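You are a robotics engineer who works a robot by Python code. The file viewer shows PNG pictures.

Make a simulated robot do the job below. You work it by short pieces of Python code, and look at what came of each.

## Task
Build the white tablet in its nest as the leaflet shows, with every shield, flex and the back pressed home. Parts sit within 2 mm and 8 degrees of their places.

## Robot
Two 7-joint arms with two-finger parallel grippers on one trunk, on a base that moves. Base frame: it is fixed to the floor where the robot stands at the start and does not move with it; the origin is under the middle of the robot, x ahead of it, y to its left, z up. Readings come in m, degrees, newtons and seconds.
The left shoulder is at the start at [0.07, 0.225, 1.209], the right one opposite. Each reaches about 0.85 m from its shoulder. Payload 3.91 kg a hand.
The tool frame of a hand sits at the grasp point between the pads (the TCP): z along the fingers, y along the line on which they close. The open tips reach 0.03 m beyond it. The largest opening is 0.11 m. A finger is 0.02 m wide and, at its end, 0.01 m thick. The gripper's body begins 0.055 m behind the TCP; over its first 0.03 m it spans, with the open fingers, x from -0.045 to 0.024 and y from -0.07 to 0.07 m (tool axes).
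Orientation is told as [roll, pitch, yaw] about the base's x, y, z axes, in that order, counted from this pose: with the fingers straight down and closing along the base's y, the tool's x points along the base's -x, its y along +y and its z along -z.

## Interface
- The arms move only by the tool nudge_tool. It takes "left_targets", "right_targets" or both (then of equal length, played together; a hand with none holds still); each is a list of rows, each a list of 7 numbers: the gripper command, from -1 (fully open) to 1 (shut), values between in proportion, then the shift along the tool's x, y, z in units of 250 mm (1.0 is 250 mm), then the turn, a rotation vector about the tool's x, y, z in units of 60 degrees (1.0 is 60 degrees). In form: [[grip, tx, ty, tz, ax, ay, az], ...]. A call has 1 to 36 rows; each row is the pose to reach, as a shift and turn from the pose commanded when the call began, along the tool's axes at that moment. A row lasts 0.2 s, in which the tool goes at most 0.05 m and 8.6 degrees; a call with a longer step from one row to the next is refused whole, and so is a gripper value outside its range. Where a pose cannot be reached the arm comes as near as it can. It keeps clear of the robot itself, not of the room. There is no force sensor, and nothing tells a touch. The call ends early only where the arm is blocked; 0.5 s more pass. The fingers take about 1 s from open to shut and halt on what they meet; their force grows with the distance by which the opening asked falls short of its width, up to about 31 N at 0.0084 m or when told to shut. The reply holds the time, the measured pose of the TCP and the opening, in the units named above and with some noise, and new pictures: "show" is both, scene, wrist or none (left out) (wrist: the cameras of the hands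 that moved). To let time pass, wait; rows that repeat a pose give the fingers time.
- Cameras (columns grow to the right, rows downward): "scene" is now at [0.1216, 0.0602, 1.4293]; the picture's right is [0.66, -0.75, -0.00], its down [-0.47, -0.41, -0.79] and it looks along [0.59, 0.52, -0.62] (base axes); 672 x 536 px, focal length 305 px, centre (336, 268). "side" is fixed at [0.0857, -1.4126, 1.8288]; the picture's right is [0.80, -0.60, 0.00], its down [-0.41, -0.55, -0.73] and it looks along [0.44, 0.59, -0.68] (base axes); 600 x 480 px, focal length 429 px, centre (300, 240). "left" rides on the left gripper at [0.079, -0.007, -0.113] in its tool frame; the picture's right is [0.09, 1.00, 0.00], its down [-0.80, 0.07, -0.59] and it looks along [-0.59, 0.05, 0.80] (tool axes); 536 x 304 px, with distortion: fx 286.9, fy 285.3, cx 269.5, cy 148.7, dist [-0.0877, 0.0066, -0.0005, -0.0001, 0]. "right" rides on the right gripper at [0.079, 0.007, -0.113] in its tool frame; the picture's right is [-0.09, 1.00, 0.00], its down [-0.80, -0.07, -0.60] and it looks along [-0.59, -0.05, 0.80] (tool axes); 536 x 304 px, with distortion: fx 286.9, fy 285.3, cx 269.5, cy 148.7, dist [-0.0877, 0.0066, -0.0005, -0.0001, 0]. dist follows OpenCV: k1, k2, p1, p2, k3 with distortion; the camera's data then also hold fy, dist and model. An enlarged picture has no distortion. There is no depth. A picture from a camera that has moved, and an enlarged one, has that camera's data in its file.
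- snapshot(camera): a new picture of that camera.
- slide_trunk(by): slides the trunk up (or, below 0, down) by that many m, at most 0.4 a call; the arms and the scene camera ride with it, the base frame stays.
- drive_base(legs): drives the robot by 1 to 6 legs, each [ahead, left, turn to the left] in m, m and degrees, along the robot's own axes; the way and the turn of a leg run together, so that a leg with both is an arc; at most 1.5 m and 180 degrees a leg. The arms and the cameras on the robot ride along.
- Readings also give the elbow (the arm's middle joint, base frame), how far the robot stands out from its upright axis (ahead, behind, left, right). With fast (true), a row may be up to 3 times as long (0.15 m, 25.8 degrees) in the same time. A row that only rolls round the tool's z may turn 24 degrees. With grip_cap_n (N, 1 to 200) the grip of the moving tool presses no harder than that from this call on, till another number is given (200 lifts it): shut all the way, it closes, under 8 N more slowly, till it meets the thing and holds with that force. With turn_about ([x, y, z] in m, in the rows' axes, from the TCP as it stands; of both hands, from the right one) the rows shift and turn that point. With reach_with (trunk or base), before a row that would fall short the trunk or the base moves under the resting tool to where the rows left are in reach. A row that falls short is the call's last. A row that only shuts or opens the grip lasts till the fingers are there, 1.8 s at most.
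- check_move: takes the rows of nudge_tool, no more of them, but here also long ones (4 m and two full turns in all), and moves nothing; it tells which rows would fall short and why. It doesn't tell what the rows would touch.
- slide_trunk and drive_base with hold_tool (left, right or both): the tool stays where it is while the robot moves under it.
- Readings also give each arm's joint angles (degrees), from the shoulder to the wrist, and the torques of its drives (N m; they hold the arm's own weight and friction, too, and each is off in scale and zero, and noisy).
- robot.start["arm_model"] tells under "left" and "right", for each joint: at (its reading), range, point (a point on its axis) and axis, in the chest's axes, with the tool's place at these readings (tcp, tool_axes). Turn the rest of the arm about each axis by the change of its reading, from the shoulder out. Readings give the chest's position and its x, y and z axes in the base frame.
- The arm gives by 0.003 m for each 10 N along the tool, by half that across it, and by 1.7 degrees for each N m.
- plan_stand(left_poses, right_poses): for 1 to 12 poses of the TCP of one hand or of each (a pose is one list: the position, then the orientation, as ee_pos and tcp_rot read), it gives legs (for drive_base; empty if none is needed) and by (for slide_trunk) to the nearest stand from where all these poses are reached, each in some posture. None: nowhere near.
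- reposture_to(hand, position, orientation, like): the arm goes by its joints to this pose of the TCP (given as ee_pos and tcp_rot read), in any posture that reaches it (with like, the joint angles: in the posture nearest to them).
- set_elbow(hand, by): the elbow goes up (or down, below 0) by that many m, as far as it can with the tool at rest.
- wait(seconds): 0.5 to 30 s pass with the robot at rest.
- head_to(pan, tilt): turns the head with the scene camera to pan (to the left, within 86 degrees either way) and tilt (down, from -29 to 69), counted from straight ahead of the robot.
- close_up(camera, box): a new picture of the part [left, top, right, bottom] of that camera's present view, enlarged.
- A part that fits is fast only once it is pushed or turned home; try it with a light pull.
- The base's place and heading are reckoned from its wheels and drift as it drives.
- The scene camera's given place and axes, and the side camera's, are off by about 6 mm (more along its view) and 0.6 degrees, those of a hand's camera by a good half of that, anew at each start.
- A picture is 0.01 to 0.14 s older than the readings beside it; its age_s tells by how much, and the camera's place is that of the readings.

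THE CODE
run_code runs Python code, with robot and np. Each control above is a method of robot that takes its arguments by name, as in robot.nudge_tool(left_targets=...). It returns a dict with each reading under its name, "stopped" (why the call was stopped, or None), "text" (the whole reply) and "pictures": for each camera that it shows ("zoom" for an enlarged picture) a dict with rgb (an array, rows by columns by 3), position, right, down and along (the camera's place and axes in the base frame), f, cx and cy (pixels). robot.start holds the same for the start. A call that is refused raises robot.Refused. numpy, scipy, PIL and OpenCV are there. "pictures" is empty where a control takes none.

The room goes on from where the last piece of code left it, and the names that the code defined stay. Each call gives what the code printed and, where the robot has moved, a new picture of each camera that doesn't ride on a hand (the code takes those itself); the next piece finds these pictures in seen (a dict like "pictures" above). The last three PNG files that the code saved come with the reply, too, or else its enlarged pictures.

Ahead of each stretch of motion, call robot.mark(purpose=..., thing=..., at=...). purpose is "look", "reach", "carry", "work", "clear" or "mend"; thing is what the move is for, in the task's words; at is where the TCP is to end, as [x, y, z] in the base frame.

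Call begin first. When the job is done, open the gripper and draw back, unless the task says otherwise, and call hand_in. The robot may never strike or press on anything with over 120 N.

Request:
begin()

```text
The code runs in /workdir/runs/start0.
clock: 0.0
left_ee_pos: [0.3061, 0.4686, 1.2092]
left_tcp_rot: [-0.1, 0.1, -0.1]
left_finger_gap: 0.1101
left_joint angles: [18.1, 145.1, -12.4, 108.1, -83.7, 53.1, 95.6]
left_joint torques: [4.06, 10.34, 3.08, -5.36, -0.22, -0.06, 0.05]
left_elbow: [0.0131, 0.3983, 1.4466]
right_ee_pos: [0.3431, -0.2931, 1.1508]
right_tcp_rot: [-0.1, 0.0, 0.0]
right_finger_gap: 0.1101
right_joint angles: [3.5, 133.2, 22.6, 127.9, -76.5, 48.1, 141.7]
right_joint torques: [5.91, 6.12, 4.66, -5.28, 0.0, -0.07, 0.01]
right_elbow: [0.0754, -0.4402, 1.4212]
trunk travel left (down, up): [-0.704, 0.236]
robot x, y, heading: [0.001, -0.002, 0.2]
stands out: [0.396, 0.265, 0.539, 0.518]
chest position: [0.002, 0.0006, 1.2085]
chest axes: [[1.0, 0.0, -0.0021], [0.0, 1.0, -0.0004], [0.0021, 0.0004, 1.0]]
head pan, tilt: [41.0, 38.1]
at 0 s; pictures: scene, side
```

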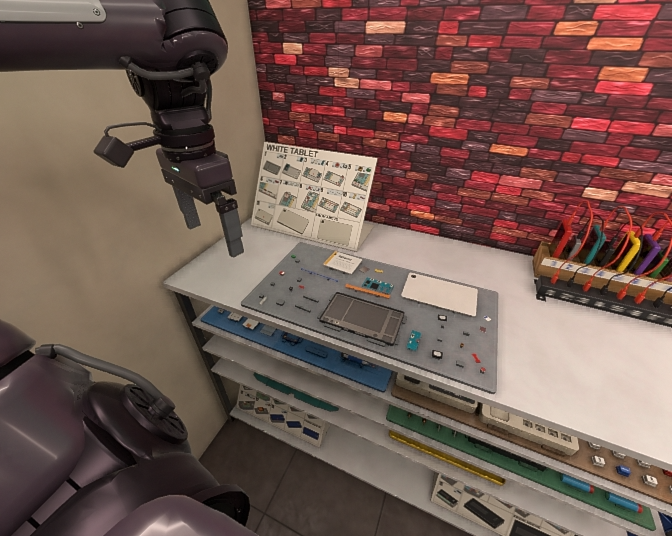

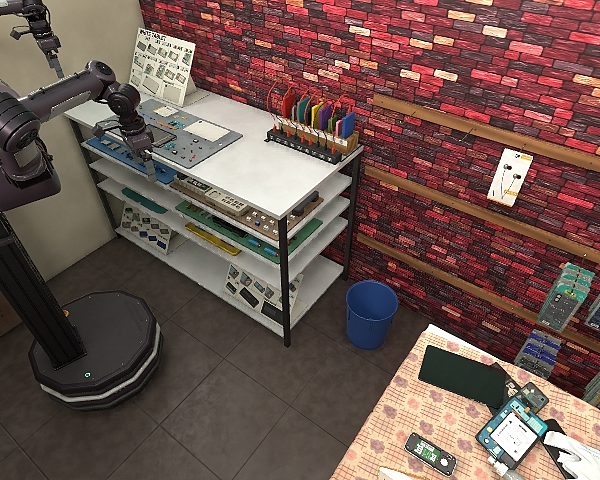

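```python
from PIL import Image
import cv2, json
print(robot.start.keys())
print({k:(v if k not in('pictures','text') else '') for k,v in robot.start.items()})
def save(p,name):
    Image.fromarray(p['rgb']).save(name)
r=robot.close_up(camera='scene',box=[245,135,385,255])
p=r['pictures']['zoom'];print(p['rgb'].shape,{k:v for k,v in p.items() if k!='rgb'})
save(p,'leaf.png')
r=robot.close_up(camera='scene',box=[235,235,385,355]); save(r['pictures']['zoom'],'mat1.png')
r=robot.close_up(camera='scene',box=[360,260,510,400]); save(r['pictures']['zoom'],'mat2.png')
```

```text
dict_keys(['stopped', 'text', 'clock', 'left_ee_pos', 'left_tcp_rot', 'left_finger_gap', 'left_joint angles', 'left_joint torques', 'left_elbow', 'right_ee_pos', 'right_tcp_rot', 'right_finger_gap', 'right_joint angles', 'right_joint torques', 'right_elbow', 'trunk travel left (down, up)', 'robot x, y, heading', 'stands out', 'chest position', 'chest axes', 'head pan, tilt', 'pictures', 'arm_model'])
{'stopped': None, 'text': '', 'clock': 0.0, 'left_ee_pos': [0.3061, 0.4686, 1.2092], 'left_tcp_rot': [-0.1, 0.1, -0.1], 'left_finger_gap': 0.1101, 'left_joint angles': [18.1, 145.1, -12.4, 108.1, -83.7, 53.1, 95.6], 'left_joint torques': [4.06, 10.34, 3.08, -5.36, -0.22, -0.06, 0.05], 'left_elbow': [0.0131, 0.3983, 1.4466], 'right_ee_pos': [0.3431, -0.2931, 1.1508], 'right_tcp_rot': [-0.1, 0.0, 0.0], 'right_finger_gap': 0.1101, 'right_joint angles': [3.5, 133.2, 22.6, 127.9, -76.5, 48.1, 141.7], 'right_joint torques': [5.91, 6.12, 4.66, -5.28, 0.0, -0.07, 0.01], 'right_elbow': [0.0754, -0.4402, 1.4212], 'trunk travel left (down, up)': [-0.704, 0.236], 'robot x, y, heading': [0.001, -0.002, 0.2], 'stands out': [0.396, 0.265, 0.539, 0.518], 'chest position': [0.002, 0.0006, 1.2085], 'chest axes': [[1.0, 0.0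, -0.0021], [0.0, 1.0, -0.0004], [0.0021, 0.0004, 1.0]], 'head pan, tilt': [41.0, 38.1], 'pictures': '', 'arm_model': {'left': {'at': [18.09, 145.13, -12.41, 108.08, -83.73, 53.06, 95.57], 'range': [[-66.0, 170.0], [-23.0, 147.0], [-147.0, 147.0], [2.0, 144.0], [-84.0, 84.0], [-115.0, 115.0], [-172.0, 172.0]], 'point': [[0.0675, 0.1545, 0.0004], [0.0675, 0.2245, 0.0004], [0.0444, 0.2759, 0.0706], [0.0099, 0.3994, 0.2381], [0.2954, 0.4086, 0.2362], [0.3014, 0.4683, 0.1912], [0.3016, 0.4683, 0.1362]], 'axis': [[0.0, -1.0, -0.0004], [0.9499, -0.0001, 0.3125], [0.2564, -0.5713, -0.7796], [-0.0296, 0.8016, -0.5972], [-0.056, -0.5978, -0.7997], [-0.9952, 0.0973, -0.003], [-0.0031, -0.0004, 1.0]], 'slides': [False, False, False, False, False, False, False], 'tcp': [0.302, 0.4684, 0.0012], 'tool_axes': [[-1.0, 0.0002, -0.0031], [0.0002, 1.0, 0.0004], [0.0031, 0.0004, -1.0]]}, 'right': {'at': [3.45, 133.21, 22.6, 127.9, -76.47, 48.12, 141.73], 'range': [[-66.0, 170.0], [-23.0, 147.0], [-147.0, 147.0], [2.0, 144.0], [-84.0, 84.0], [-115.0, 115.0], [-172.0, 172.0]], 'point': [[0.0675, -0.1555, 0.0003], [0.0675, -0.2255, 0.0002], [0.0637, -0.2911, 0.0617], [0.0728, -0.439, 0.2119], [0.294, -0.2604, 0.183], [0.338, -0.295, 0.1331], [0.3381, -0.295, 0.0781]], 'axis': [[0.0, -1.0, -0.0004], [-0.9981, 0.0, -0.0623], [-0.0426, -0.7292, 0.683], [-0.4255, 0.6318, 0.6479], [0.5217, -0.4138, 0.7461], [0.6194, 0.7851, 0.0023], [0.0032, 0.0004, -1.0]], 'slides': [False, False, False, False, False, False, False], 'tcp': [0.3386, -0.2949, -0.0569], 'tool_axes': [[-1.0, -0.0001, -0.0032], [-0.0001, 1.0, 0.0004], [0.0032, 0.0004, -1.0]]}}}
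(536, 672, 3) {'position': array([0.1216, 0.0602, 1.4293]), 'right': array([ 0.6563, -0.7545, -0.0011]), 'down': array([-0.4671, -0.4052, -0.7859]), 'along': array([ 0.5926,  0.5162, -0.6184]), 'f': 1361.9, 'cx': 429.8, 'cy': 594.1, 'age_s': 0.027}
at 0 s; pictures: leaf.png, mat1.png, mat2.png
```

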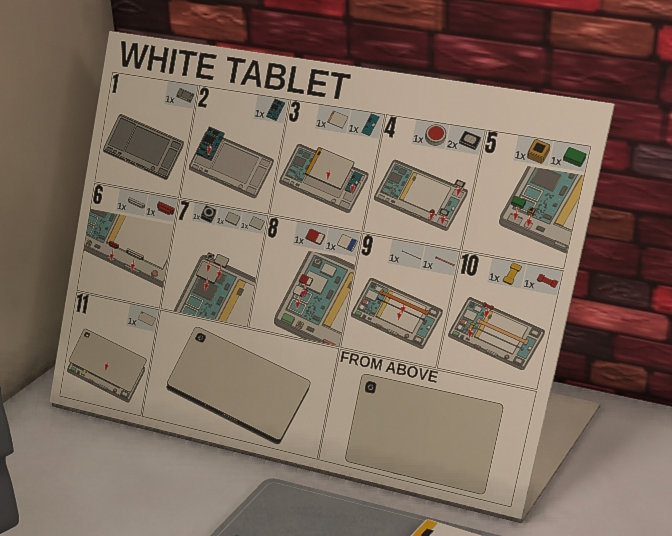

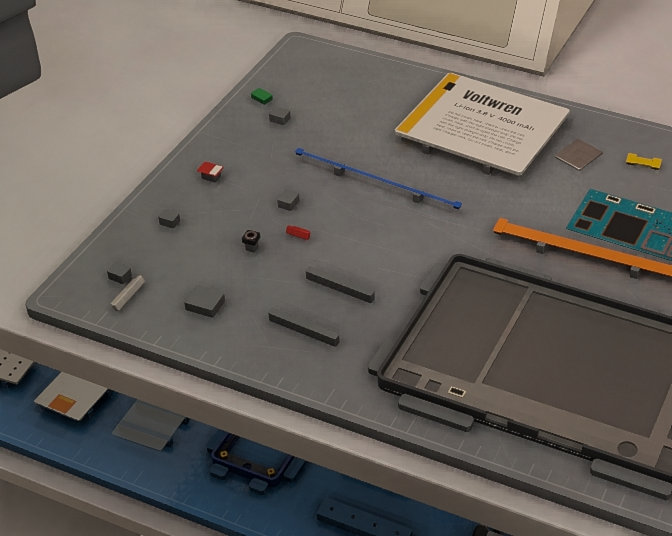

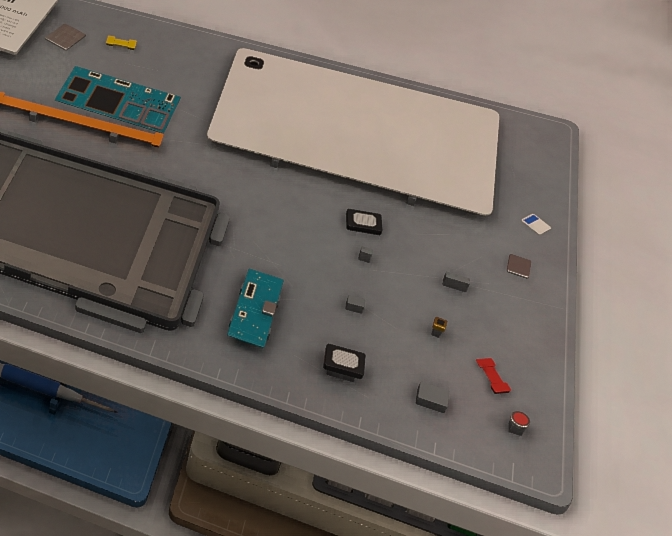

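```python
def cu(cam,box,name=None):
    r=robot.close_up(camera=cam,box=box)
    p=r['pictures']['zoom']
    if name: save(p,name)
    return p
cu('scene',[262,146,322,194],'l1.png')
cu('scene',[318,152,382,203],'l2.png')
cu('scene',[255,172,325,228],'l3.png')
```

```text
at 0 s; pictures: l1.png, l2.png, l3.png
```

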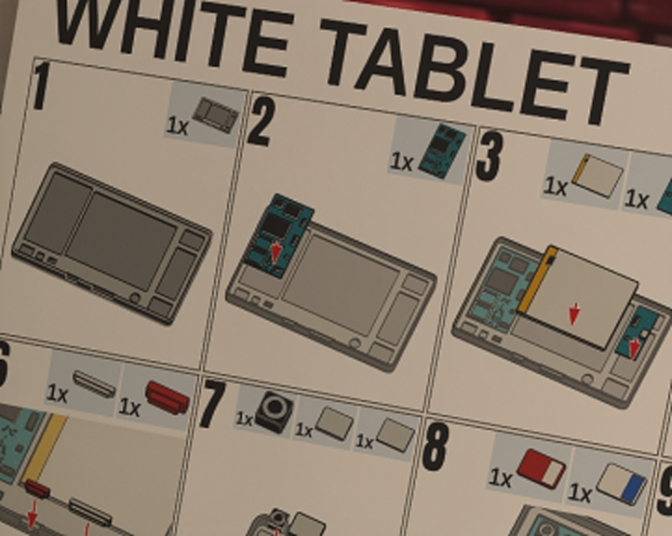

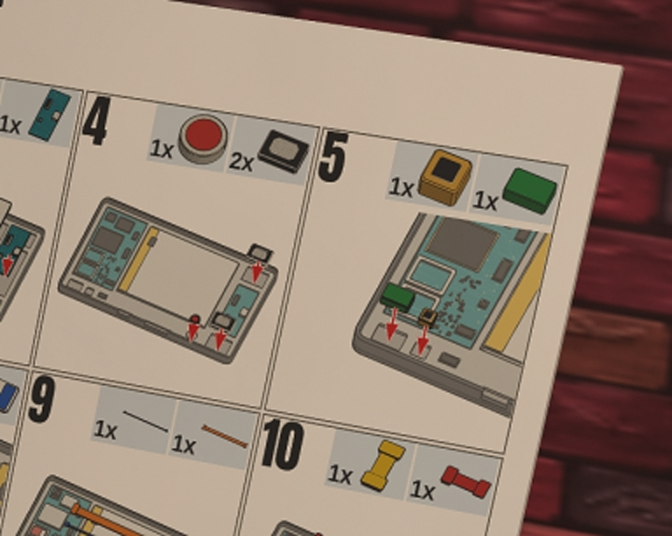

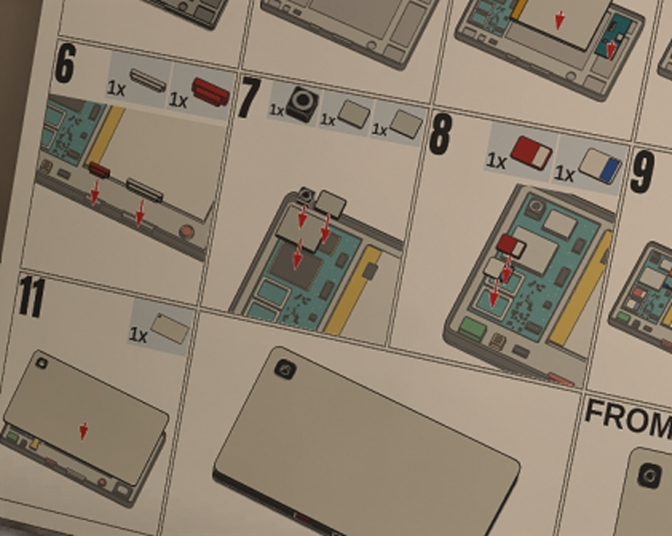

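```python
cu('scene',[316,184,370,227],'l1.png')
cu('scene',[276,178,326,218],'l2.png')
cu('scene',[270,203,362,253],'l3.png')
```

```text
at 0 s; pictures: l1.png, l2.png, l3.png
```

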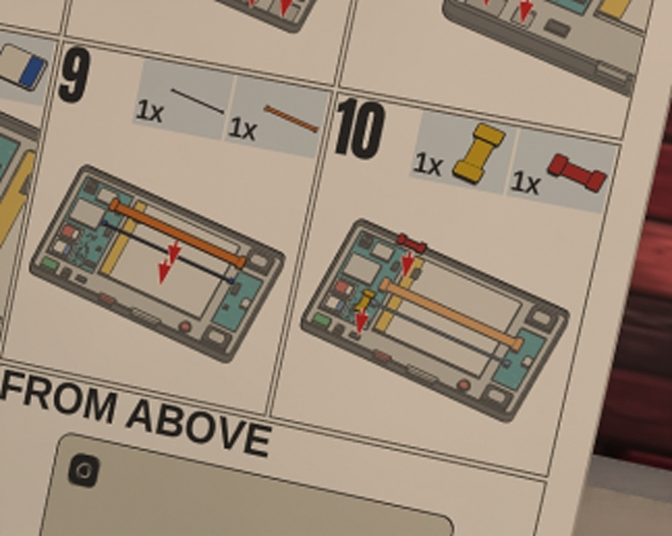

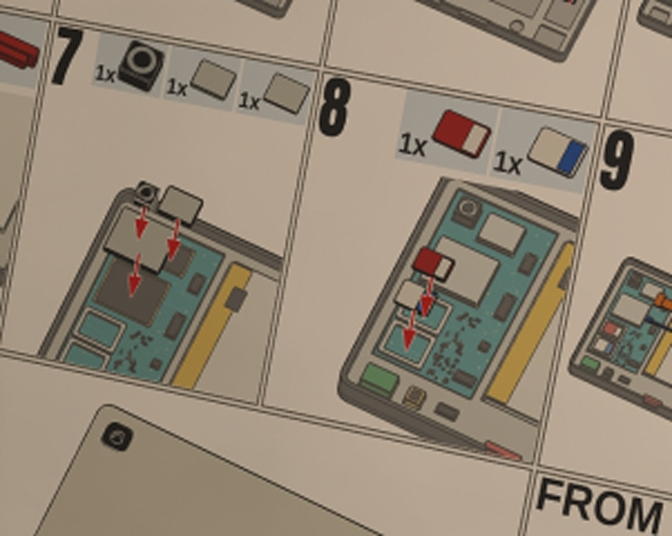

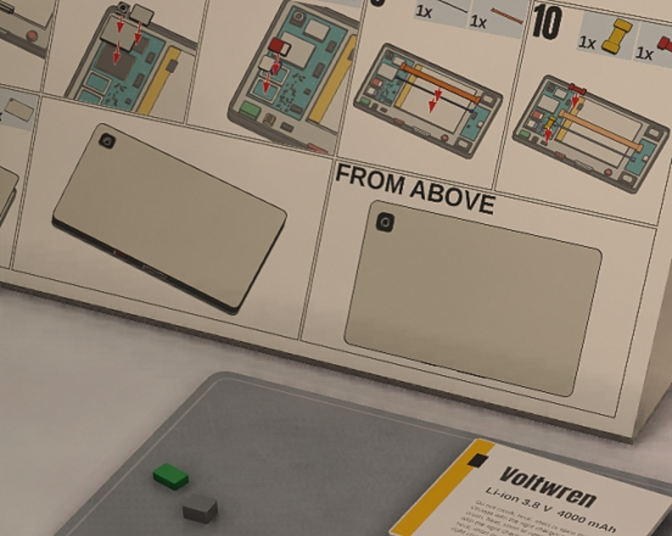

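```python
S1=cu('side',[115,85,250,185],'s1.png')
print({k:v for k,v in S1.items() if k!='rgb'})
C1=cu('scene',[230,220,510,410],'c1.png')
print({k:v for k,v in C1.items() if k!='rgb'})
print(robot.start['text'])
```

```text
{'position': array([ 0.0857, -1.4126,  1.8288]), 'right': array([ 0.802 , -0.5974,  0.    ]), 'down': array([-0.4059, -0.545 , -0.7337]), 'along': array([ 0.4383,  0.5884, -0.6795]), 'f': 1905.5, 'cx': 822.2, 'cy': 706.7, 'age_s': 0.059}
{'position': array([0.1216, 0.0602, 1.4293]), 'right': array([ 0.6563, -0.7545, -0.0011]), 'down': array([-0.4671, -0.4052, -0.7859]), 'along': array([ 0.5926,  0.5162, -0.6184]), 'f': 731.8, 'cx': 254.4, 'cy': 155.2, 'age_s': 0.027}
clock: 0.0
left_ee_pos: [0.3061, 0.4686, 1.2092]
left_tcp_rot: [-0.1, 0.1, -0.1]
left_finger_gap: 0.1101
left_joint angles: [18.1, 145.1, -12.4, 108.1, -83.7, 53.1, 95.6]
left_joint torques: [4.06, 10.34, 3.08, -5.36, -0.22, -0.06, 0.05]
left_elbow: [0.0131, 0.3983, 1.4466]
right_ee_pos: [0.3431, -0.2931, 1.1508]
right_tcp_rot: [-0.1, 0.0, 0.0]
right_finger_gap: 0.1101
right_joint angles: [3.5, 133.2, 22.6, 127.9, -76.5, 48.1, 141.7]
right_joint torques: [5.91, 6.12, 4.66, -5.28, 0.0, -0.07, 0.01]
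right_elbow: [0.0754, -0.4402, 1.4212]
trunk travel left (down, up): [-0.704, 0.236]
robot x, y, heading: [0.001, -0.002, 0.2]
stands out: [0.396, 0.265, 0.539, 0.518]
chest position: [0.002, 0.0006, 1.2085]
chest axes: [[1.0, 0.0, -0.0021], [0.0, 1.0, -0.0004], [0.0021, 0.0004, 1.0]]
head pan, tilt: [41.0, 38.1]
at 0 s; pictures: s1.png, c1.png
```

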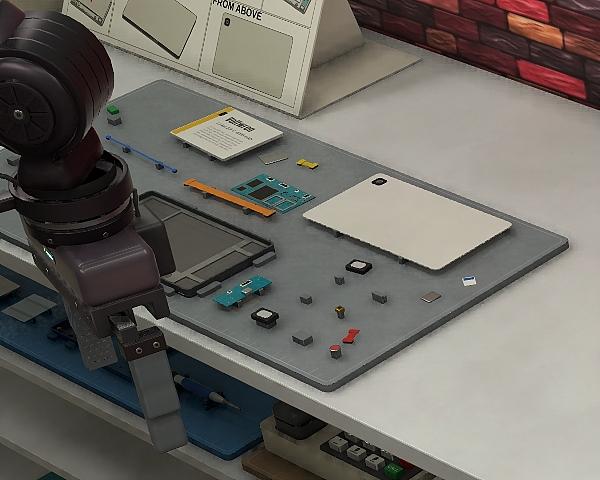

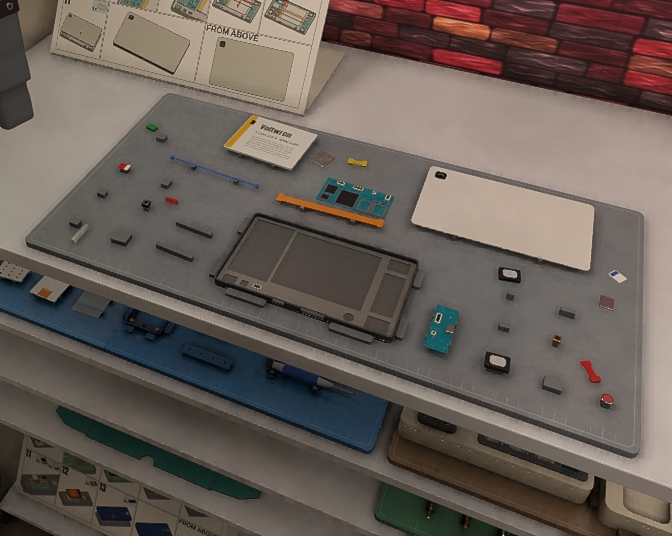

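```python
def ray(p,u,v):
    fy=p.get('fy',p['f'])
    x=(u-p['cx'])/p['f'];y=(v-p['cy'])/fy
    if 'dist' in p and p['dist'] is not None:
        K=np.array([[p['f'],0,p['cx']],[0,fy,p['cy']],[0,0,1]])
        x,y=cv2.undistortPoints(np.array([[[u,v]]],float),K,np.array(p['dist'],float))[0,0]
    d=np.array(p['along'])+x*np.array(p['right'])+y*np.array(p['down'])
    return np.array(p['position'],float),d/np.linalg.norm(d)
def tri(*obs):
    A=np.zeros((3,3));b=np.zeros(3);R=[]
    for p,u,v in obs:
        o,d=ray(p,u,v);M=np.eye(3)-np.outer(d,d);A+=M;b+=M@o;R.append((o,M))
    X=np.linalg.solve(A,b)
    return X,[np.linalg.norm(M@(X-o)) for o,M in R]
def onz(p,u,v,z):
    o,d=ray(p,u,v);return o+d*(z-o[2])/d[2]
def proj(p,X):
    X=np.atleast_2d(X)-np.array(p['position'])
    z=X@np.array(p['along']);x=X@np.array(p['right'])/z;y=X@np.array(p['down'])/z
    if 'dist' in p and p['dist'] is not None:
        k=p['dist'];r2=x*x+y*y;g=1+k[0]*r2+k[1]*r2*r2+k[4]*r2**3
        x,y=x*g+2*k[2]*x*y+k[3]*(r2+2*x*x),y*g+k[2]*(r2+2*y*y)+2*k[3]*x*y
    return np.stack([x*p['f']+p['cx'],y*p.get('fy',p['f'])+p['cy']],1)
np.set_printoptions(precision=4,suppress=True,linewidth=160)
pts={'motor':((607,399),(336,348)),'spk1':((497,361),(264,314)),'spk2':((510,273),(358,265)),'cam_back':((441,175),(379,181)),'green':((152,127),(113,109)),'yflex':((357,161),(307,163)),'card':((618,276),(470,281)),'matNR':((640,452),(328,387)),'matFR':((643,211),(568,239)),'matFL':((166,94),(160,80))}
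for k,(a,b) in pts.items():
    print(k,tri((C1,*a),(S1,*b)))
```

```text
motor (array([0.6224, 0.0736, 0.8647]), [np.float64(0.013794505358152236), np.float64(0.013794505358152232)])
spk1 (array([0.5932, 0.1654, 0.8671]), [np.float64(0.013511577640743275), np.float64(0.013511577640743207)])
spk2 (array([0.7126, 0.2084, 0.858 ]), [np.float64(0.013343591312829365), np.float64(0.013343591312829198)])
cam_back (array([0.8073, 0.3462, 0.8604]), [np.float64(0.014089659751007922), np.float64(0.014089659751007764)])
green (array([0.6532, 0.7045, 0.8479]), [np.float64(0.014329168566967717), np.float64(0.01432916856696779)])
yflex (array([0.7706, 0.4458, 0.852 ]), [np.float64(0.013644841253376592), np.float64(0.013644841253376885)])
card (array([0.7893, 0.1208, 0.8536]), [np.float64(0.013848149641356314), np.float64(0.013848149641356744)])
matNR (array([0.594 , 0.0335, 0.8566]), [np.float64(0.011816729001743896), np.float64(0.011816729001743943)])
matFR (array([0.9116, 0.1357, 0.8528]), [np.float64(0.01287064303375114), np.float64(0.01287064303375086)])
matFL (array([0.7311, 0.7605, 0.8397]), [np.float64(0.014563572583611392), np.float64(0.014563572583611318)])
at 0 s; pictures: none, as the robot has not moved
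```

```python
sc0=robot.start['pictures']['scene']; sd0=robot.start['pictures']['side']
for z in (0.85,):
    for k,uv in {'NL':(25,244),'FL':(166,94),'FR':(643,211),'NR':(640,452),'nestNL':(217,277),'nestFL':(256,213),'nestFR':(419,261),'nestNR':(388,341)}.items(): print(k,onz(C1,*uv,z))
    print('edge',onz(sc0,163,283,z-.005),onz(sc0,672,462,z-.005))
def topview(p,c,ang,w,h,res,z):
    # image up = direction ang (deg), image right = ang-90
    a=np.radians(ang);up=np.array([np.cos(a),np.sin(a),0]);rt=np.array([np.sin(a),-np.cos(a),0])
    W=int(round(w/res));H=int(round(h/res))
    jj,ii=np.meshgrid(np.arange(W),np.arange(H))
    X=np.array([c[0],c[1],z])+((jj-W/2)*res)[...,None]*rt-((ii-H/2)*res)[...,None]*up
    uv=proj(p,X.reshape(-1,3)).reshape(H,W,2).astype(np.float32)
    return cv2.remap(p['rgb'],uv[...,0],uv[...,1],cv2.INTER_CUBIC)
Image.fromarray(topview(C1,(0.66,0.39),17,0.8,0.45,0.0007,0.85)).save('top.png')
B=cu('side',[10,270,190,420],'base.png')
for uv in [(160,335),(150,375),(110,400),(60,405),(32,365)]: print(onz(sd0,*uv,0.10))
print('leg',onz(sd0,287,346,0),onz(sd0,117,236,0))
```

```text
NL [0.3897 0.6315 0.85  ]
FL [0.7007 0.7325 0.85  ]
FR [0.8942 0.1324 0.85  ]
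NR [0.5843 0.032  0.85  ]
nestNL [0.4938 0.437  0.85  ]
nestFL [0.5959 0.471  0.85  ]
nestFR [0.6538 0.288  0.85  ]
nestNR [0.5421 0.2553 0.85  ]
edge [0.2972 0.883  0.845 ] [ 0.6532 -0.2389  0.845 ]
[ 0.2632 -0.052   0.1   ]
[ 0.1424 -0.2244  0.1   ]
[-0.0388 -0.2343  0.1   ]
[-0.2143 -0.131   0.1   ]
[-0.2653  0.1411  0.1   ]
leg [ 0.7519 -0.4105  0.    ] [0.3569 0.8943 0.    ]
at 0 s; pictures: top.png, base.png
```

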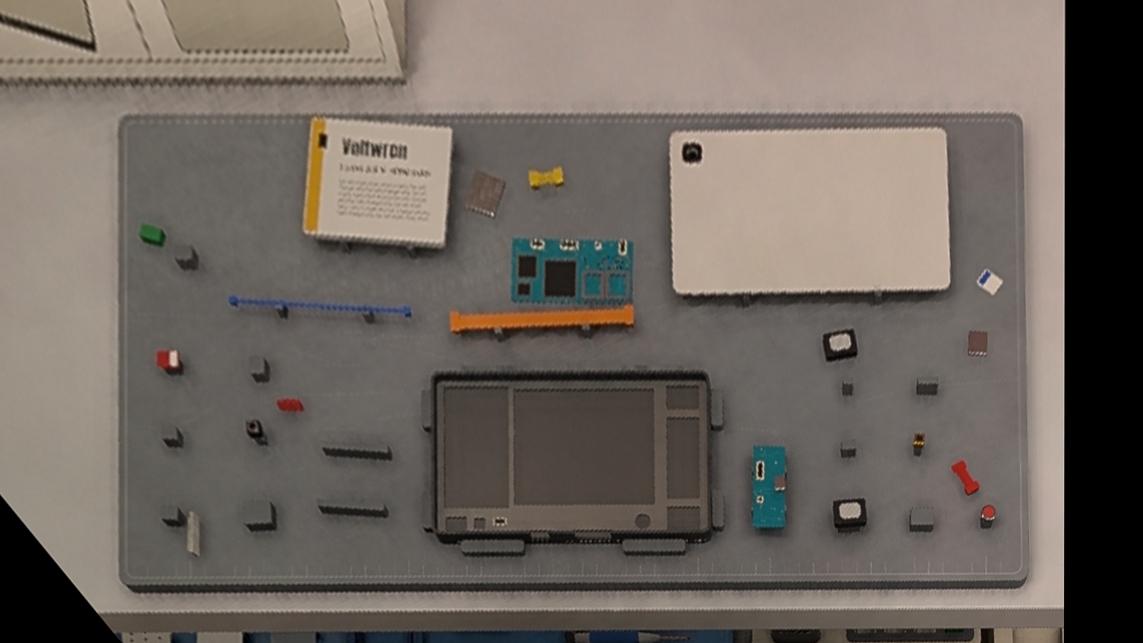

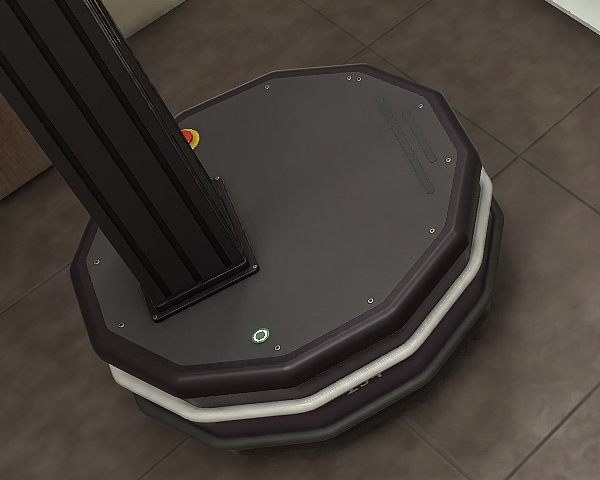

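```python
Z=cu('scene',[150,270,450,520],'low.png')
Z2=cu('side',[60,100,320,360],'low2.png')
a=np.radians(17.7);nn=np.array([np.cos(a),np.sin(a),0]);tt=np.array([-np.sin(a),np.cos(a),0])
def P(n,t,z): return list(n*nn+t*tt+np.array([0,0,z]))
L=[P(.847,.19,.88)+[0,0,17.7],P(.837,.23,.88)+[0,0,17.7],P(.835,.30,.88)+[0,0,17.7],P(.635,.17,.88)+[0,0,17.7],P(.60,.435,.88)+[0,0,17.7]]
R=[P(.815,.008,.88)+[0,0,17.7],P(.61,-.12,.88)+[0,0,17.7],P(.635,.2,.88)+[0,0,17.7]]
print(robot.plan_stand(left_poses=L,right_poses=R))
```

```text
{'stopped': None, 'text': 'legs: [[0.225, 0.15, 0.0], [0.0, 0.0, 15.0]]\nby: -0.3', 'legs': [[0.225, 0.15, 0.0], [0.0, 0.0, 15.0]], 'by': -0.3, 'pictures': {}}
at 0 s; pictures: scene, side, low.png, low2.png
```

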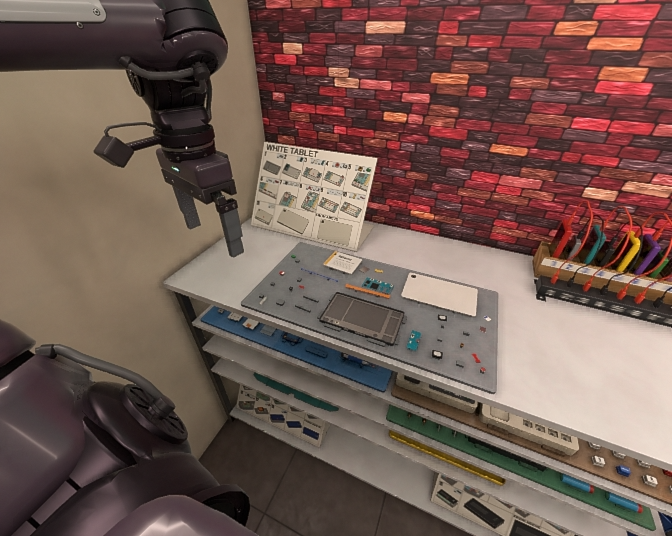

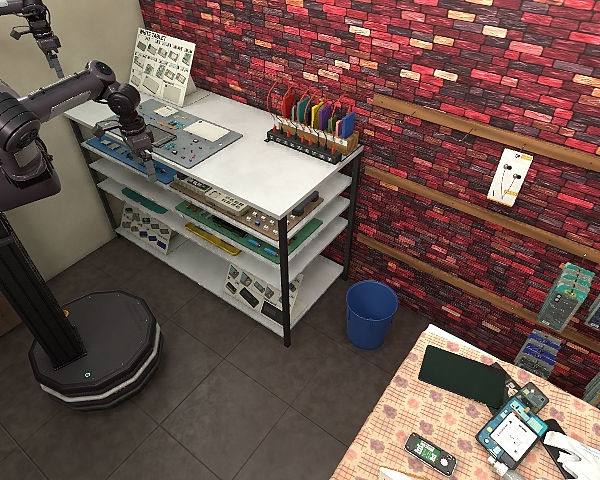

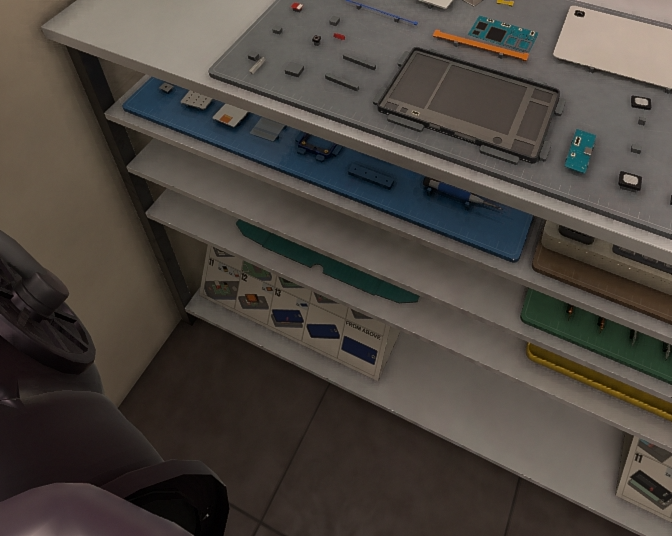

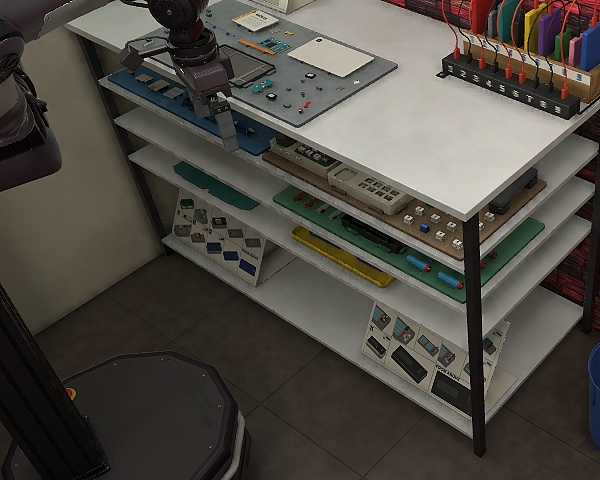

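```python
for nm,X in [('foot',onz(Z,189,324,0)),('wall',onz(Z,120,405,0)),('wall2',onz(Z,183,320,0)),('footR',onz(Z2,478,456,0)),('footL',onz(Z2,168,256,0)),('wallS',onz(Z2,36,334,0))]: print(nm,X@nn,X@tt)
print(tri((Z,187,308),(Z2,163,241)), tri((Z,43,27),(Z2,66,25)))
from scipy.spatial.transform import Rotation as Rot
AM=robot.start['arm_model']
def fk(h,q):
    m=AM[h];R=np.eye(3);T=np.zeros(3);pts=[]
    for i in range(7):
        ax=np.array(m['axis'][i]);ax=ax/np.linalg.norm(ax);p=np.array(m['point'][i])
        pts.append(R@p+T)
        Ri=Rot.from_rotvec(ax*np.radians(q[i]-m['at'][i])).as_matrix()
        T=T+R@(p-Ri@p);R=R@Ri
    return R@np.array(m['tcp'])+T,R@np.array(m['tool_axes']).T,np.array(pts)
from scipy.optimize import least_squares
R0=np.diag([-1.,1,-1])
def ik(h,p,Rt,q0):
    rg=np.array(AM[h]['range'])
    def f(q):
        x,R,_=fk(h,q);return np.r_[(x-p)*100,Rot.from_matrix(R@Rt.T).as_rotvec()*30,(q-q0)*1e-4]
    s=least_squares(f,np.clip(q0,rg[:,0]+.1,rg[:,1]-.1),bounds=(rg[:,0],rg[:,1]));return s.x,np.linalg.norm(s.fun[:6])
for dz in (0,-.1,-.2):
  print('dz',dz)
  for h,(n_,t_,yaw) in [('left',(.847,.19,0)),('left',(.783,.17,90)),('left',(.635,.24,0)),('left',(.635,.24,90)),('left',(.635,.24,-90)),('left',(.60,.435,0)),('right',(.815,.008,0)),('right',(.635,.17,0)),('right',(.635,.24,90)),('right',(.635,.24,-90)),('right',(.61,-.12,0))]:
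    q,e=ik(h,np.array([n_-.25,t_-.165,.86-1.2085-dz]),Rot.from_euler('z',yaw,degrees=True).as_matrix()@R0,np.array(AM[h]['at']))
    print(h,n_,t_,yaw,q.round(0),round(e,3),fk(h,q)[2][3].round(2))
```

```text
foot 0.5580836774509628 0.7317120917777317
wall 0.37647613571812755 0.7552639978518518
wall2 0.5598887060071482 0.7491834082817591
footR 0.5853348367827452 -0.6205967876996278
footL 0.6017364985198875 0.7150279057351084
wallS 0.14030184544086818 0.7493569069333869
(array([0.3378, 0.8626, 0.0657]), [np.float64(0.02058515438362904), np.float64(0.020585154383629154)]) (array([0.3222, 0.9311, 0.8175]), [np.float64(0.01466305124788702), np.float64(0.014663051247886985)])
dz 0
left 0.847 0.19 0 [-66. 147.  50. 101. -44.  12. 159.] 15.968 [0.31 0.37 0.1 ]
left 0.783 0.17 90 [-66.  97.  13. 144.   6. -41. 172.] 35.408 [0.12 0.52 0.  ]
left 0.635 0.24 0 [-66. 147.  49. 122. -50.   3. 172.] 5.785 [0.31 0.38 0.09]
left 0.635 0.24 90 [  -1.    0.  -25.  117.   -0. -115.  115.] 0.493 [ 0.08  0.22 -0.3 ]
left 0.635 0.24 -90 [-66. 147.  49. 123. -51.   3.  84.] 5.741 [0.31 0.38 0.09]
left 0.6 0.435 0 [-49. 137.  16. 127. -40.   2. 155.] 0.0 [0.25 0.42 0.13]
right 0.815 0.008 0 [-66. 147.  43.  96. -47.  15. 152.] 7.344 [ 0.31 -0.38  0.09]
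right 0.635 0.17 0 [-66. 147.  52. 123. -47.   4. 172.] 11.553 [ 0.31 -0.38  0.1 ]
right 0.635 0.24 90 [-66. 147.  57. 126. -46.   4.  89.] 16.451 [ 0.31 -0.37  0.1 ]
right 0.635 0.24 -90 [   7.  -18.  -32.   97.  -27. -115.  150.] 0.0 [ 0.12 -0.12 -0.28]
right 0.61 -0.12 0 [-50. 132.  19. 125. -45.   2. 151.] 0.0 [ 0.24 -0.44  0.12]
dz -0.1
left 0.847 0.19 0 [-66. 147.  62.  98. -58.  16. 157.] 13.064 [0.31 0.37 0.1 ]
left 0.783 0.17 90 [-66. 147.  61.  68. -84.  44. 172.] 32.708 [0.31 0.37 0.1 ]
left 0.635 0.24 0 [-66. 147.  67. 119. -69.  14. 172.] 3.034 [0.31 0.37 0.1 ]
left 0.635 0.24 90 [-66. 147.  50.  72. -84.  53. 172.] 31.505 [0.31 0.37 0.09]
left 0.635 0.24 -90 [-66. 147.  68. 122. -69.  12.  88.] 2.308 [0.31 0.37 0.1 ]
left 0.6 0.435 0 [-26. 135.  15. 134. -49.  16. 157.] 0.0 [0.18 0.43 0.19]
right 0.815 0.008 0 [-66. 147.  58.  91. -66.  19. 147.] 4.196 [ 0.31 -0.37  0.1 ]
right 0.635 0.17 0 [-66. 147.  69. 119. -64.  15. 172.] 8.955 [ 0.31 -0.37  0.1 ]
right 0.635 0.24 90 [-66. 147.  72. 125. -59.  12.  94.] 13.457 [ 0.31 -0.37  0.1 ]
right 0.635 0.24 -90 [-66. 147.  61.  79. -84.  51. 172.] 40.421 [ 0.31 -0.37  0.1 ]
right 0.61 -0.12 0 [-28. 129.  18. 131. -56.  16. 152.] 0.0 [ 0.18 -0.45  0.16]
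dz -0.2
left 0.847 0.19 0 [-66. 147.  76.  94. -72.  18. 154.] 12.168 [0.31 0.37 0.1 ]
left 0.783 0.17 90 [-66. 147.  68.  66. -84.  41. 172.] 31.248 [0.31 0.37 0.1 ]
left 0.635 0.24 0 [-62. 147.  82. 117. -84.  25. 172.] 1.931 [0.3  0.37 0.12]
left 0.635 0.24 90 [-49. 147.  40.  80. -84.  63. 172.] 31.104 [0.27 0.38 0.16]
left 0.635 0.24 -90 [-63. 147.  83. 119. -84.  24.  86.] 1.325 [0.3  0.37 0.12]
left 0.6 0.435 0 [ -8. 136.  18. 134. -57.  35. 155.] 0.0 [0.12 0.43 0.22]
right 0.815 0.008 0 [-66. 147.  73.  85. -84.  20. 141.] 3.514 [ 0.31 -0.37  0.1 ]
right 0.635 0.17 0 [-66. 147.  86. 116. -80.  23. 172.] 7.88 [ 0.31 -0.37  0.11]
right 0.635 0.24 90 [-66. 147.  87. 122. -71.  20.  95.] 12.35 [ 0.31 -0.37  0.11]
right 0.635 0.24 -90 [-66. 147.  67.  77. -84.  50. 172.] 39.602 [ 0.31 -0.37  0.1 ]
right 0.61 -0.12 0 [-11. 131.  21. 131. -65.  33. 150.] 0.0 [ 0.13 -0.45  0.19]
at 0 s; pictures: none, as the robot has not moved
```

```python
def fkfull(h,q):
    m=AM[h];R=np.eye(3);T=np.zeros(3);pts=[];axs=[]
    for i in range(7):
        ax=np.array(m['axis'][i]);ax=ax/np.linalg.norm(ax);p=np.array(m['point'][i])
        pts.append(R@p+T);axs.append(R@ax)
        Ri=Rot.from_rotvec(ax*np.radians(q[i]-m['at'][i])).as_matrix()
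        T=T+R@(p-Ri@p);R=R@Ri
    return R@np.array(m['tcp'])+T,R@np.array(m['tool_axes']).T,np.array(pts),np.array(axs)
for h in AM:
    x,R,pts,axs=fkfull(h,np.zeros(7));print(h,x,'\n',R,'\n',np.c_[pts,axs])
```

```text
left [ 0.0693  0.225  -0.8496] 
 [[-1.     -0.0001  0.0021]
 [-0.0001  1.      0.0005]
 [-0.0021  0.0005 -1.    ]] 
 [[ 0.0675  0.1545  0.0004  0.     -1.     -0.0004]
 [ 0.0675  0.2245  0.0004  1.      0.      0.0021]
 [ 0.0677  0.2246 -0.0896 -0.0021 -0.0005  1.    ]
 [ 0.0881  0.2247 -0.2996  0.0001 -1.     -0.0005]
 [ 0.0687  0.2248 -0.5846  1.      0.0001  0.002 ]
 [ 0.0689  0.2248 -0.6596  0.     -1.     -0.0005]
 [ 0.069   0.2249 -0.7146 -0.0021 -0.0005  1.    ]]
right [ 0.0695 -0.225  -0.8499] 
 [[-1.     -0.0001  0.0022]
 [-0.0001  1.      0.0004]
 [-0.0022  0.0004 -1.    ]] 
 [[ 0.0675 -0.1555  0.0003  0.     -1.     -0.0004]
 [ 0.0675 -0.2255  0.0002 -1.     -0.     -0.0021]
 [ 0.0677 -0.2255 -0.0898  0.0022  0.0005 -1.    ]
 [ 0.0881 -0.2254 -0.2998  0.     -1.     -0.0004]
 [ 0.0688 -0.2253 -0.5849 -1.      0.     -0.0022]
 [ 0.069  -0.2252 -0.6599  0.     -1.     -0.0004]
 [ 0.0691 -0.2251 -0.7149  0.0022  0.0004 -1.    ]]
at 0 s; pictures: none, as the robot has not moved
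```

```python
def rodr(ax,th):
    K=np.array([[0,-ax[2],ax[1]],[ax[2],0,-ax[0]],[-ax[1],ax[0],0]]);return np.eye(3)+np.sin(th)*K+(1-np.cos(th))*K@K
Z0={h:fkfull(h,np.zeros(7)) for h in AM}
def fkq(h,q):
    x0,Rz,P0,A0=Z0[h];R=np.eye(3);T=np.zeros(3);pts=np.zeros((7,3));axs=np.zeros((7,3))
    for i in range(7):
        pts[i]=R@P0[i]+T;axs[i]=R@A0[i]
        Ri=rodr(A0[i],np.radians(q[i]));T=T+R@(P0[i]-Ri@P0[i]);R=R@Ri
    return R@x0+T,R@Rz,pts,axs
def ik2(h,p,Rt,q0,fix=None,it=60):
    rg=np.array(AM[h]['range']);q=np.array(q0,float)
    for k in range(it):
        x,R,pts,axs=fkq(h,q)
        e=np.r_[p-x,0.2*Rot.from_matrix(Rt@R.T).as_rotvec()]
        if np.linalg.norm(e)<2e-5: break
        J=np.r_[np.cross(axs,x-pts).T,0.2*axs.T]
        if fix is not None: J[:,fix]=0
        dq=np.degrees(J.T@np.linalg.solve(J@J.T+1e-5*np.eye(6),e))
        dq*=min(1,20/np.abs(dq).max());q=q+dq
    ok=np.linalg.norm(e)<1e-3
    marg=np.minimum(q-rg[:,0],rg[:,1]-q)
    return q,ok,marg,pts
def Ryaw(y): return Rot.from_euler('z',y,degrees=True).as_matrix()@R0
nb,tb=.25,.14
for dz in (0.1,0,-.1):
  print('dz',dz)
  for h,(n_,t_,yaw) in [('left',(.847,.19,0)),('left',(.835,.30,0)),('left',(.635,.24,0)),('left',(.635,.10,0)),('left',(.60,.435,0)),('right',(.815,.008,0)),('right',(.635,.10,0)),('right',(.635,.24,0)),('right',(.61,-.12,0))]:
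    out=[]
    for q2 in (0,20,40,60,80):
        q,ok,m,pts=ik2(h,np.array([n_-nb,t_-tb,.86-1.2085-dz]),Ryaw(yaw),[30,q2,0,80,0,-80,0],fix=1)
        if ok and m[:6].min()>0: out.append(f"{q.round(0).astype(int)} ey{pts[3][1]:.2f}")
    print(h,n_,t_,' | '.join(out))
```

```text
dz 0.1
left 0.847 0.19 
left 0.835 0.3 [ 35   0  -1  55 -52 -89  53] ey0.22
left 0.635 0.24 [  -7    0  -17  107  -12 -100   29] ey0.22
left 0.635 0.1 
left 0.6 0.435 [-17   0   8 115  16 -99 -23] ey0.23 | [ 17  60 -39 108 -81 -33 120] ey0.48
right 0.815 0.008 
right 0.635 0.1 [  -2    0  -28  102   -6 -100   35] ey-0.22
right 0.635 0.24 
right 0.61 -0.12 [-16   0   4 115   7 -99 -11] ey-0.23 | [ 40  60 -67 108 -76 -28 130] ey-0.48
dz 0
left 0.847 0.19 
left 0.835 0.3 [  33    0  -17   74   30 -108  -15] ey0.22
left 0.635 0.24 
left 0.635 0.1 
left 0.6 0.435 
right 0.815 0.008 [  31    0  -22   78   33 -110  -12] ey-0.22
right 0.635 0.1 
right 0.635 0.24 
right 0.61 -0.12 
dz -0.1
left 0.847 0.19 
left 0.835 0.3 
left 0.635 0.24 
left 0.635 0.1 
left 0.6 0.435 
right 0.815 0.008 
right 0.635 0.1 
right 0.635 0.24 
right 0.61 -0.12
at 0 s; pictures: none, as the robot has not moved
```

```python
import time
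from scipy.optimize import minimize
def ik3(h,p,Rt,q0,it=80,push=True):
    # IK with limits, null-space push to the middle of ranges
    rg=np.array(AM[h]['range']);q=np.array(q0,float)
    for k in range(it):
        x,R,pts,axs=fkq(h,q)
        e=np.r_[p-x,0.2*Rot.from_matrix(Rt@R.T).as_rotvec()]
        J=np.r_[np.cross(axs,x-pts).T,0.2*axs.T]
        Ji=J.T@np.linalg.inv(J@J.T+2e-5*np.eye(6))
        dq=np.degrees(Ji@e)
        if push and k<it-10:
            g=np.exp(-(q-rg[:,0])/10)-np.exp(-(rg[:,1]-q)/10);g=np.clip(g,-3,3)*6
            dq+=(np.eye(7)-Ji@J)@g
        dq*=min(1,15/max(1e-9,np.abs(dq).max()));q=np.clip(q+dq,rg[:,0]-10,rg[:,1]+10)
    marg=np.minimum(q-rg[:,0],rg[:,1]-q)
    return q,np.linalg.norm(e)<5e-4,marg.min(),pts
seeds=[[10,10,-20,100,0,-100,20],[20,50,-50,90,50,-60,0],[20,50,-50,90,-50,-60,80],[0,130,20,110,-70,40,120],[40,80,-80,90,-70,-10,100],[40,80,-80,90,70,-10,-100]]
t0=time.time()
for dz in (0.1,0.0,-.15):
  print('dz',dz)
  for h,(n_,t_,yaw) in [('left',(.847,.19,0)),('left',(.835,.30,0)),('left',(.635,.24,0)),('left',(.635,.10,0)),('left',(.60,.435,0)),('right',(.815,.008,0)),('right',(.635,.10,0)),('right',(.635,.24,0)),('right',(.61,-.12,0))]:
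    out=[]
    for s in seeds:
        q,ok,m,pts=ik3(h,np.array([n_-nb,t_-tb,.86-1.2085-dz]),Ryaw(yaw),s)
        if ok and m>0 and all(np.abs(q-o[0]).max()>25 for o in out): out.append((q,m,pts[3]))
    print(h,n_,t_,' | '.join(f"{q.round(0).astype(int)} m{m:.0f} e{e.round(2)}" for q,m,e in out))
print(time.time()-t0)
```

```text
dz 0.1
left 0.847 0.19 [ 36 -10 -14  50  -6 -88  23] m13 e[ 0.26  0.17 -0.23] | [ 51  -5 -23  31 -59 -73  76] m18 e[ 0.31  0.19 -0.17] | [ 39 -16 -14  44  36 -85 -15] m7 e[ 0.26  0.14 -0.21]
left 0.835 0.3 [ 28  -3  -6  64  -3 -92  10] m20 e[ 0.23  0.21 -0.25] | [ 45   7 -17  42 -75 -73  82] m9 e[ 0.29  0.25 -0.2 ] | [ 73  16 -96  45 -71  -4 120] m13 e[ 0.35  0.29 -0.09] | [ 34  -8 -10  54  53 -89 -40] m15 e[ 0.25  0.18 -0.23]
left 0.635 0.24 [  -6    4  -23  107    5 -100   18] m15 e[ 0.05  0.24 -0.3 ] | [  -1    9  -35  105   40 -102   -4] m13 e[ 0.08  0.26 -0.3 ] | [  71   31 -103  100  -70  -20  158] m14 e[ 0.32  0.36 -0.09]
left 0.635 0.1 [  6  -4 -42  92   8 -99  34] m16 e[ 0.11  0.19 -0.3 ] | [  12   -2  -53   88   47 -101    6] m14 e[ 0.14  0.2  -0.29] | [   4  -10  -28   89  -40 -100   69] m13 e[ 0.11  0.16 -0.29] | [  69    6 -100   82  -75  -19  166] m6 e[ 0.35  0.23 -0.11]
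left 0.6 0.435 [-17  -3  11 115   6 -99 -18] m16 e[ 0.    0.22 -0.29] | [ 38  67 -67 110 -72 -26 125] m12 e[ 0.16  0.49 -0.1 ]
right 0.815 0.008 [ 25  -4  -9  69  -2 -94  12] m19 e[ 0.21 -0.2  -0.26] | [ 45   7 -25  46 -82 -67  95] m2 e[ 0.29 -0.25 -0.2 ] | [ 74  16 -99  53 -70  -5 127] m14 e[ 0.35 -0.29 -0.08] | [ 30  -8 -17  60  54 -92 -36] m15 e[ 0.23 -0.18 -0.25]
right 0.635 0.1 [  -1    2  -32  102    6 -100   26] m15 e[ 0.08 -0.23 -0.3 ] | [   5    6  -45   99   44 -102    1] m13 e[ 0.11 -0.24 -0.3 ] | [  71   20 -102   94  -72  -19  163] m9 e[ 0.34 -0.31 -0.1 ]
right 0.635 0.24 [ 11 -10 -47  83   8 -97  39] m13 e[ 0.14 -0.16 -0.28] | [ 15 -11 -55  78  46 -98  10] m12 e[ 0.15 -0.15 -0.28] | [ 11 -14 -34  79 -43 -98  79] m9 e[ 0.14 -0.14 -0.28] | [ 67  -6 -98  69 -77 -20 165] m7 e[ 0.34 -0.18 -0.12]
right 0.61 -0.12 [-16  -1   5 115   5 -99 -10] m16 e[ 0.   -0.22 -0.29] | [ 50  61 -79 109 -72 -25 132] m12 e[ 0.19 -0.48 -0.1 ]
dz 0.0
left 0.847 0.19 [  37  -11  -16   65    5 -103   14] m12 e[ 0.26  0.16 -0.22] | [  39  -10  -23   62   32 -104   -7] m11 e[ 0.27  0.16 -0.21] | [  91    0 -116   47  -71   18  139] m13 e[ 0.37  0.21 -0.  ]
left 0.835 0.3 [  31   -3   -7   76    3 -107    5] m8 e[ 0.24  0.2  -0.25] | [  92   20 -112   63  -71   11  134] m13 e[0.36 0.31 0.  ]
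left 0.635 0.24 [  92   32 -109  113  -73   -5  170] m2 e[0.33 0.37 0.  ]
left 0.635 0.1 [  11   -5  -43  103    9 -115   35] m0 e[ 0.14  0.19 -0.29]
left 0.6 0.435 [ 79  74 -96 123 -78 -11 138] m6 e[ 0.17  0.51 -0.02] | [-50 125  20 126 -49   0 147] m16 e[0.22 0.47 0.1 ]
right 0.815 0.008 [  28   -4  -11   81    5 -109    7] m6 e[ 0.22 -0.2  -0.26] | [  93   19 -114   69  -70   11  141] m14 e[ 0.36 -0.31  0.01]
right 0.635 0.1 
right 0.635 0.24 [  16  -11  -49   94   13 -113   38] m2 e[ 0.16 -0.15 -0.28]
right 0.61 -0.12 [  91   65 -109  122  -74   -9  146] m10 e[ 0.21 -0.49 -0.  ] | [-55 132  27 125 -49   0 154] m11 e[ 0.25 -0.44  0.1 ]
dz -0.15
left 0.847 0.19 [ 114    0 -127   58  -71   39  147] m13 e[0.35 0.21 0.11]
left 0.835 0.3 [ 118   18 -129   72  -70   34  142] m14 e[0.33 0.3  0.13]
left 0.635 0.24 
left 0.635 0.1 
left 0.6 0.435 [ 144   69 -136  131  -83   17  146] m1 e[0.15 0.5  0.09] | [-16 125  18 133 -64  23 149] m11 e[0.14 0.47 0.17]
right 0.815 0.008 [ 119   17 -127   78  -69   33  148] m15 e[ 0.33 -0.3   0.13]
right 0.635 0.1 
right 0.635 0.24 
right 0.61 -0.12 [ 140   61 -133  131  -78   19  153] m6 e[ 0.18 -0.48  0.11] | [-27 128  30 132 -65  23 156] m12 e[ 0.17 -0.46  0.16]
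6.011422157287598
at 0 s; pictures: none, as the robot has not moved
```

```python
r=robot.snapshot(camera='left');print(r.keys());pl=r['pictures']['left'];save(pl,'hl.png');print({k:v for k,v in pl.items() if k!='rgb'});print(r['text'])
r=robot.snapshot(camera='right');pr=r['pictures']['right'];save(pr,'hr.png');print({k:v for k,v in pr.items() if k!='rgb'})
r=robot.close_up(camera='left',box=[0,0,536,304]);p=r['pictures']['zoom'];save(p,'hlz.png');print(p['rgb'].shape,{k:v for k,v in p.items() if k!='rgb'});print(r['text'],r.keys())
```

```text
dict_keys(['stopped', 'text', 'taken', 'pictures'])
{'position': array([0.2282, 0.462 , 1.3219]), 'right': array([-0.0865,  0.9962, -0.0006]), 'down': array([0.8019, 0.0699, 0.5935]), 'along': array([ 0.5913,  0.0509, -0.8049]), 'f': 286.9, 'cx': 269.5, 'cy': 148.7, 'fy': 285.3, 'dist': array([-0.0877,  0.0066, -0.0005, -0.0001,  0.    ]), 'model': 'radial', 'age_s': 0.029}
taken
{'position': array([ 0.2638, -0.2872,  1.2639]), 'right': array([0.0867, 0.9962, 0.0005]), 'down': array([ 0.8025, -0.0701,  0.5924]), 'along': array([ 0.5902, -0.0511, -0.8056]), 'f': 286.9, 'cx': 269.5, 'cy': 148.7, 'fy': 285.3, 'dist': array([-0.0877,  0.0066, -0.0005, -0.0001,  0.    ]), 'model': 'radial', 'age_s': 0.04}
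(306, 536, 3) {'position': array([0.2282, 0.462 , 1.3219]), 'right': array([-0.0865,  0.9962, -0.0006]), 'down': array([0.8019, 0.0699, 0.5935]), 'along': array([ 0.5913,  0.0509, -0.8049]), 'f': 253.2, 'cx': 269.7, 'cy': 149.1, 'age_s': 0.029}
0.88 times; it has an f, cx and cy of its own dict_keys(['stopped', 'text', '0.88 times; it has an f, cx and cy of its own', 'pictures'])
at 0 s; pictures: hl.png, hr.png, hlz.png
```

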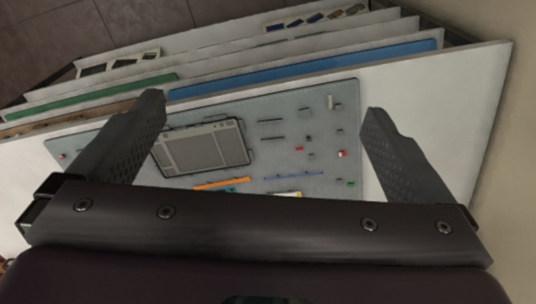

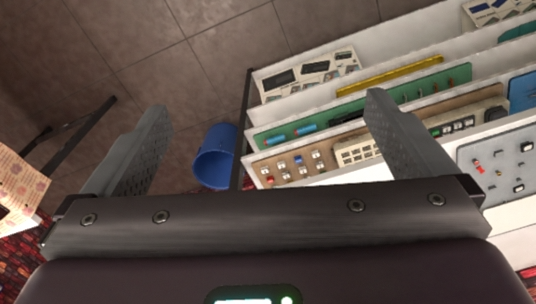

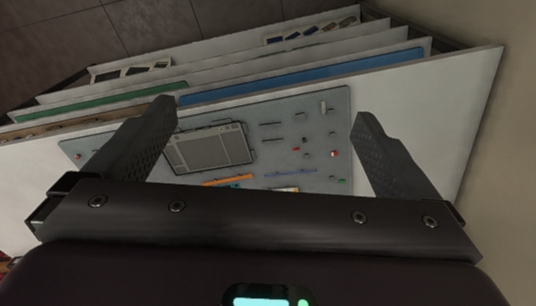

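```python
FL1=cu('left',[90,70,210,180],'a.png');FL2=cu('left',[330,85,450,195],'b.png')
cu('scene',[160,180,270,268],'c.png')
print(FL1['rgb'].shape,FL1['f'])
```

```text
(306, 536, 3) 761.4
at 0 s; pictures: a.png, b.png, c.png
```

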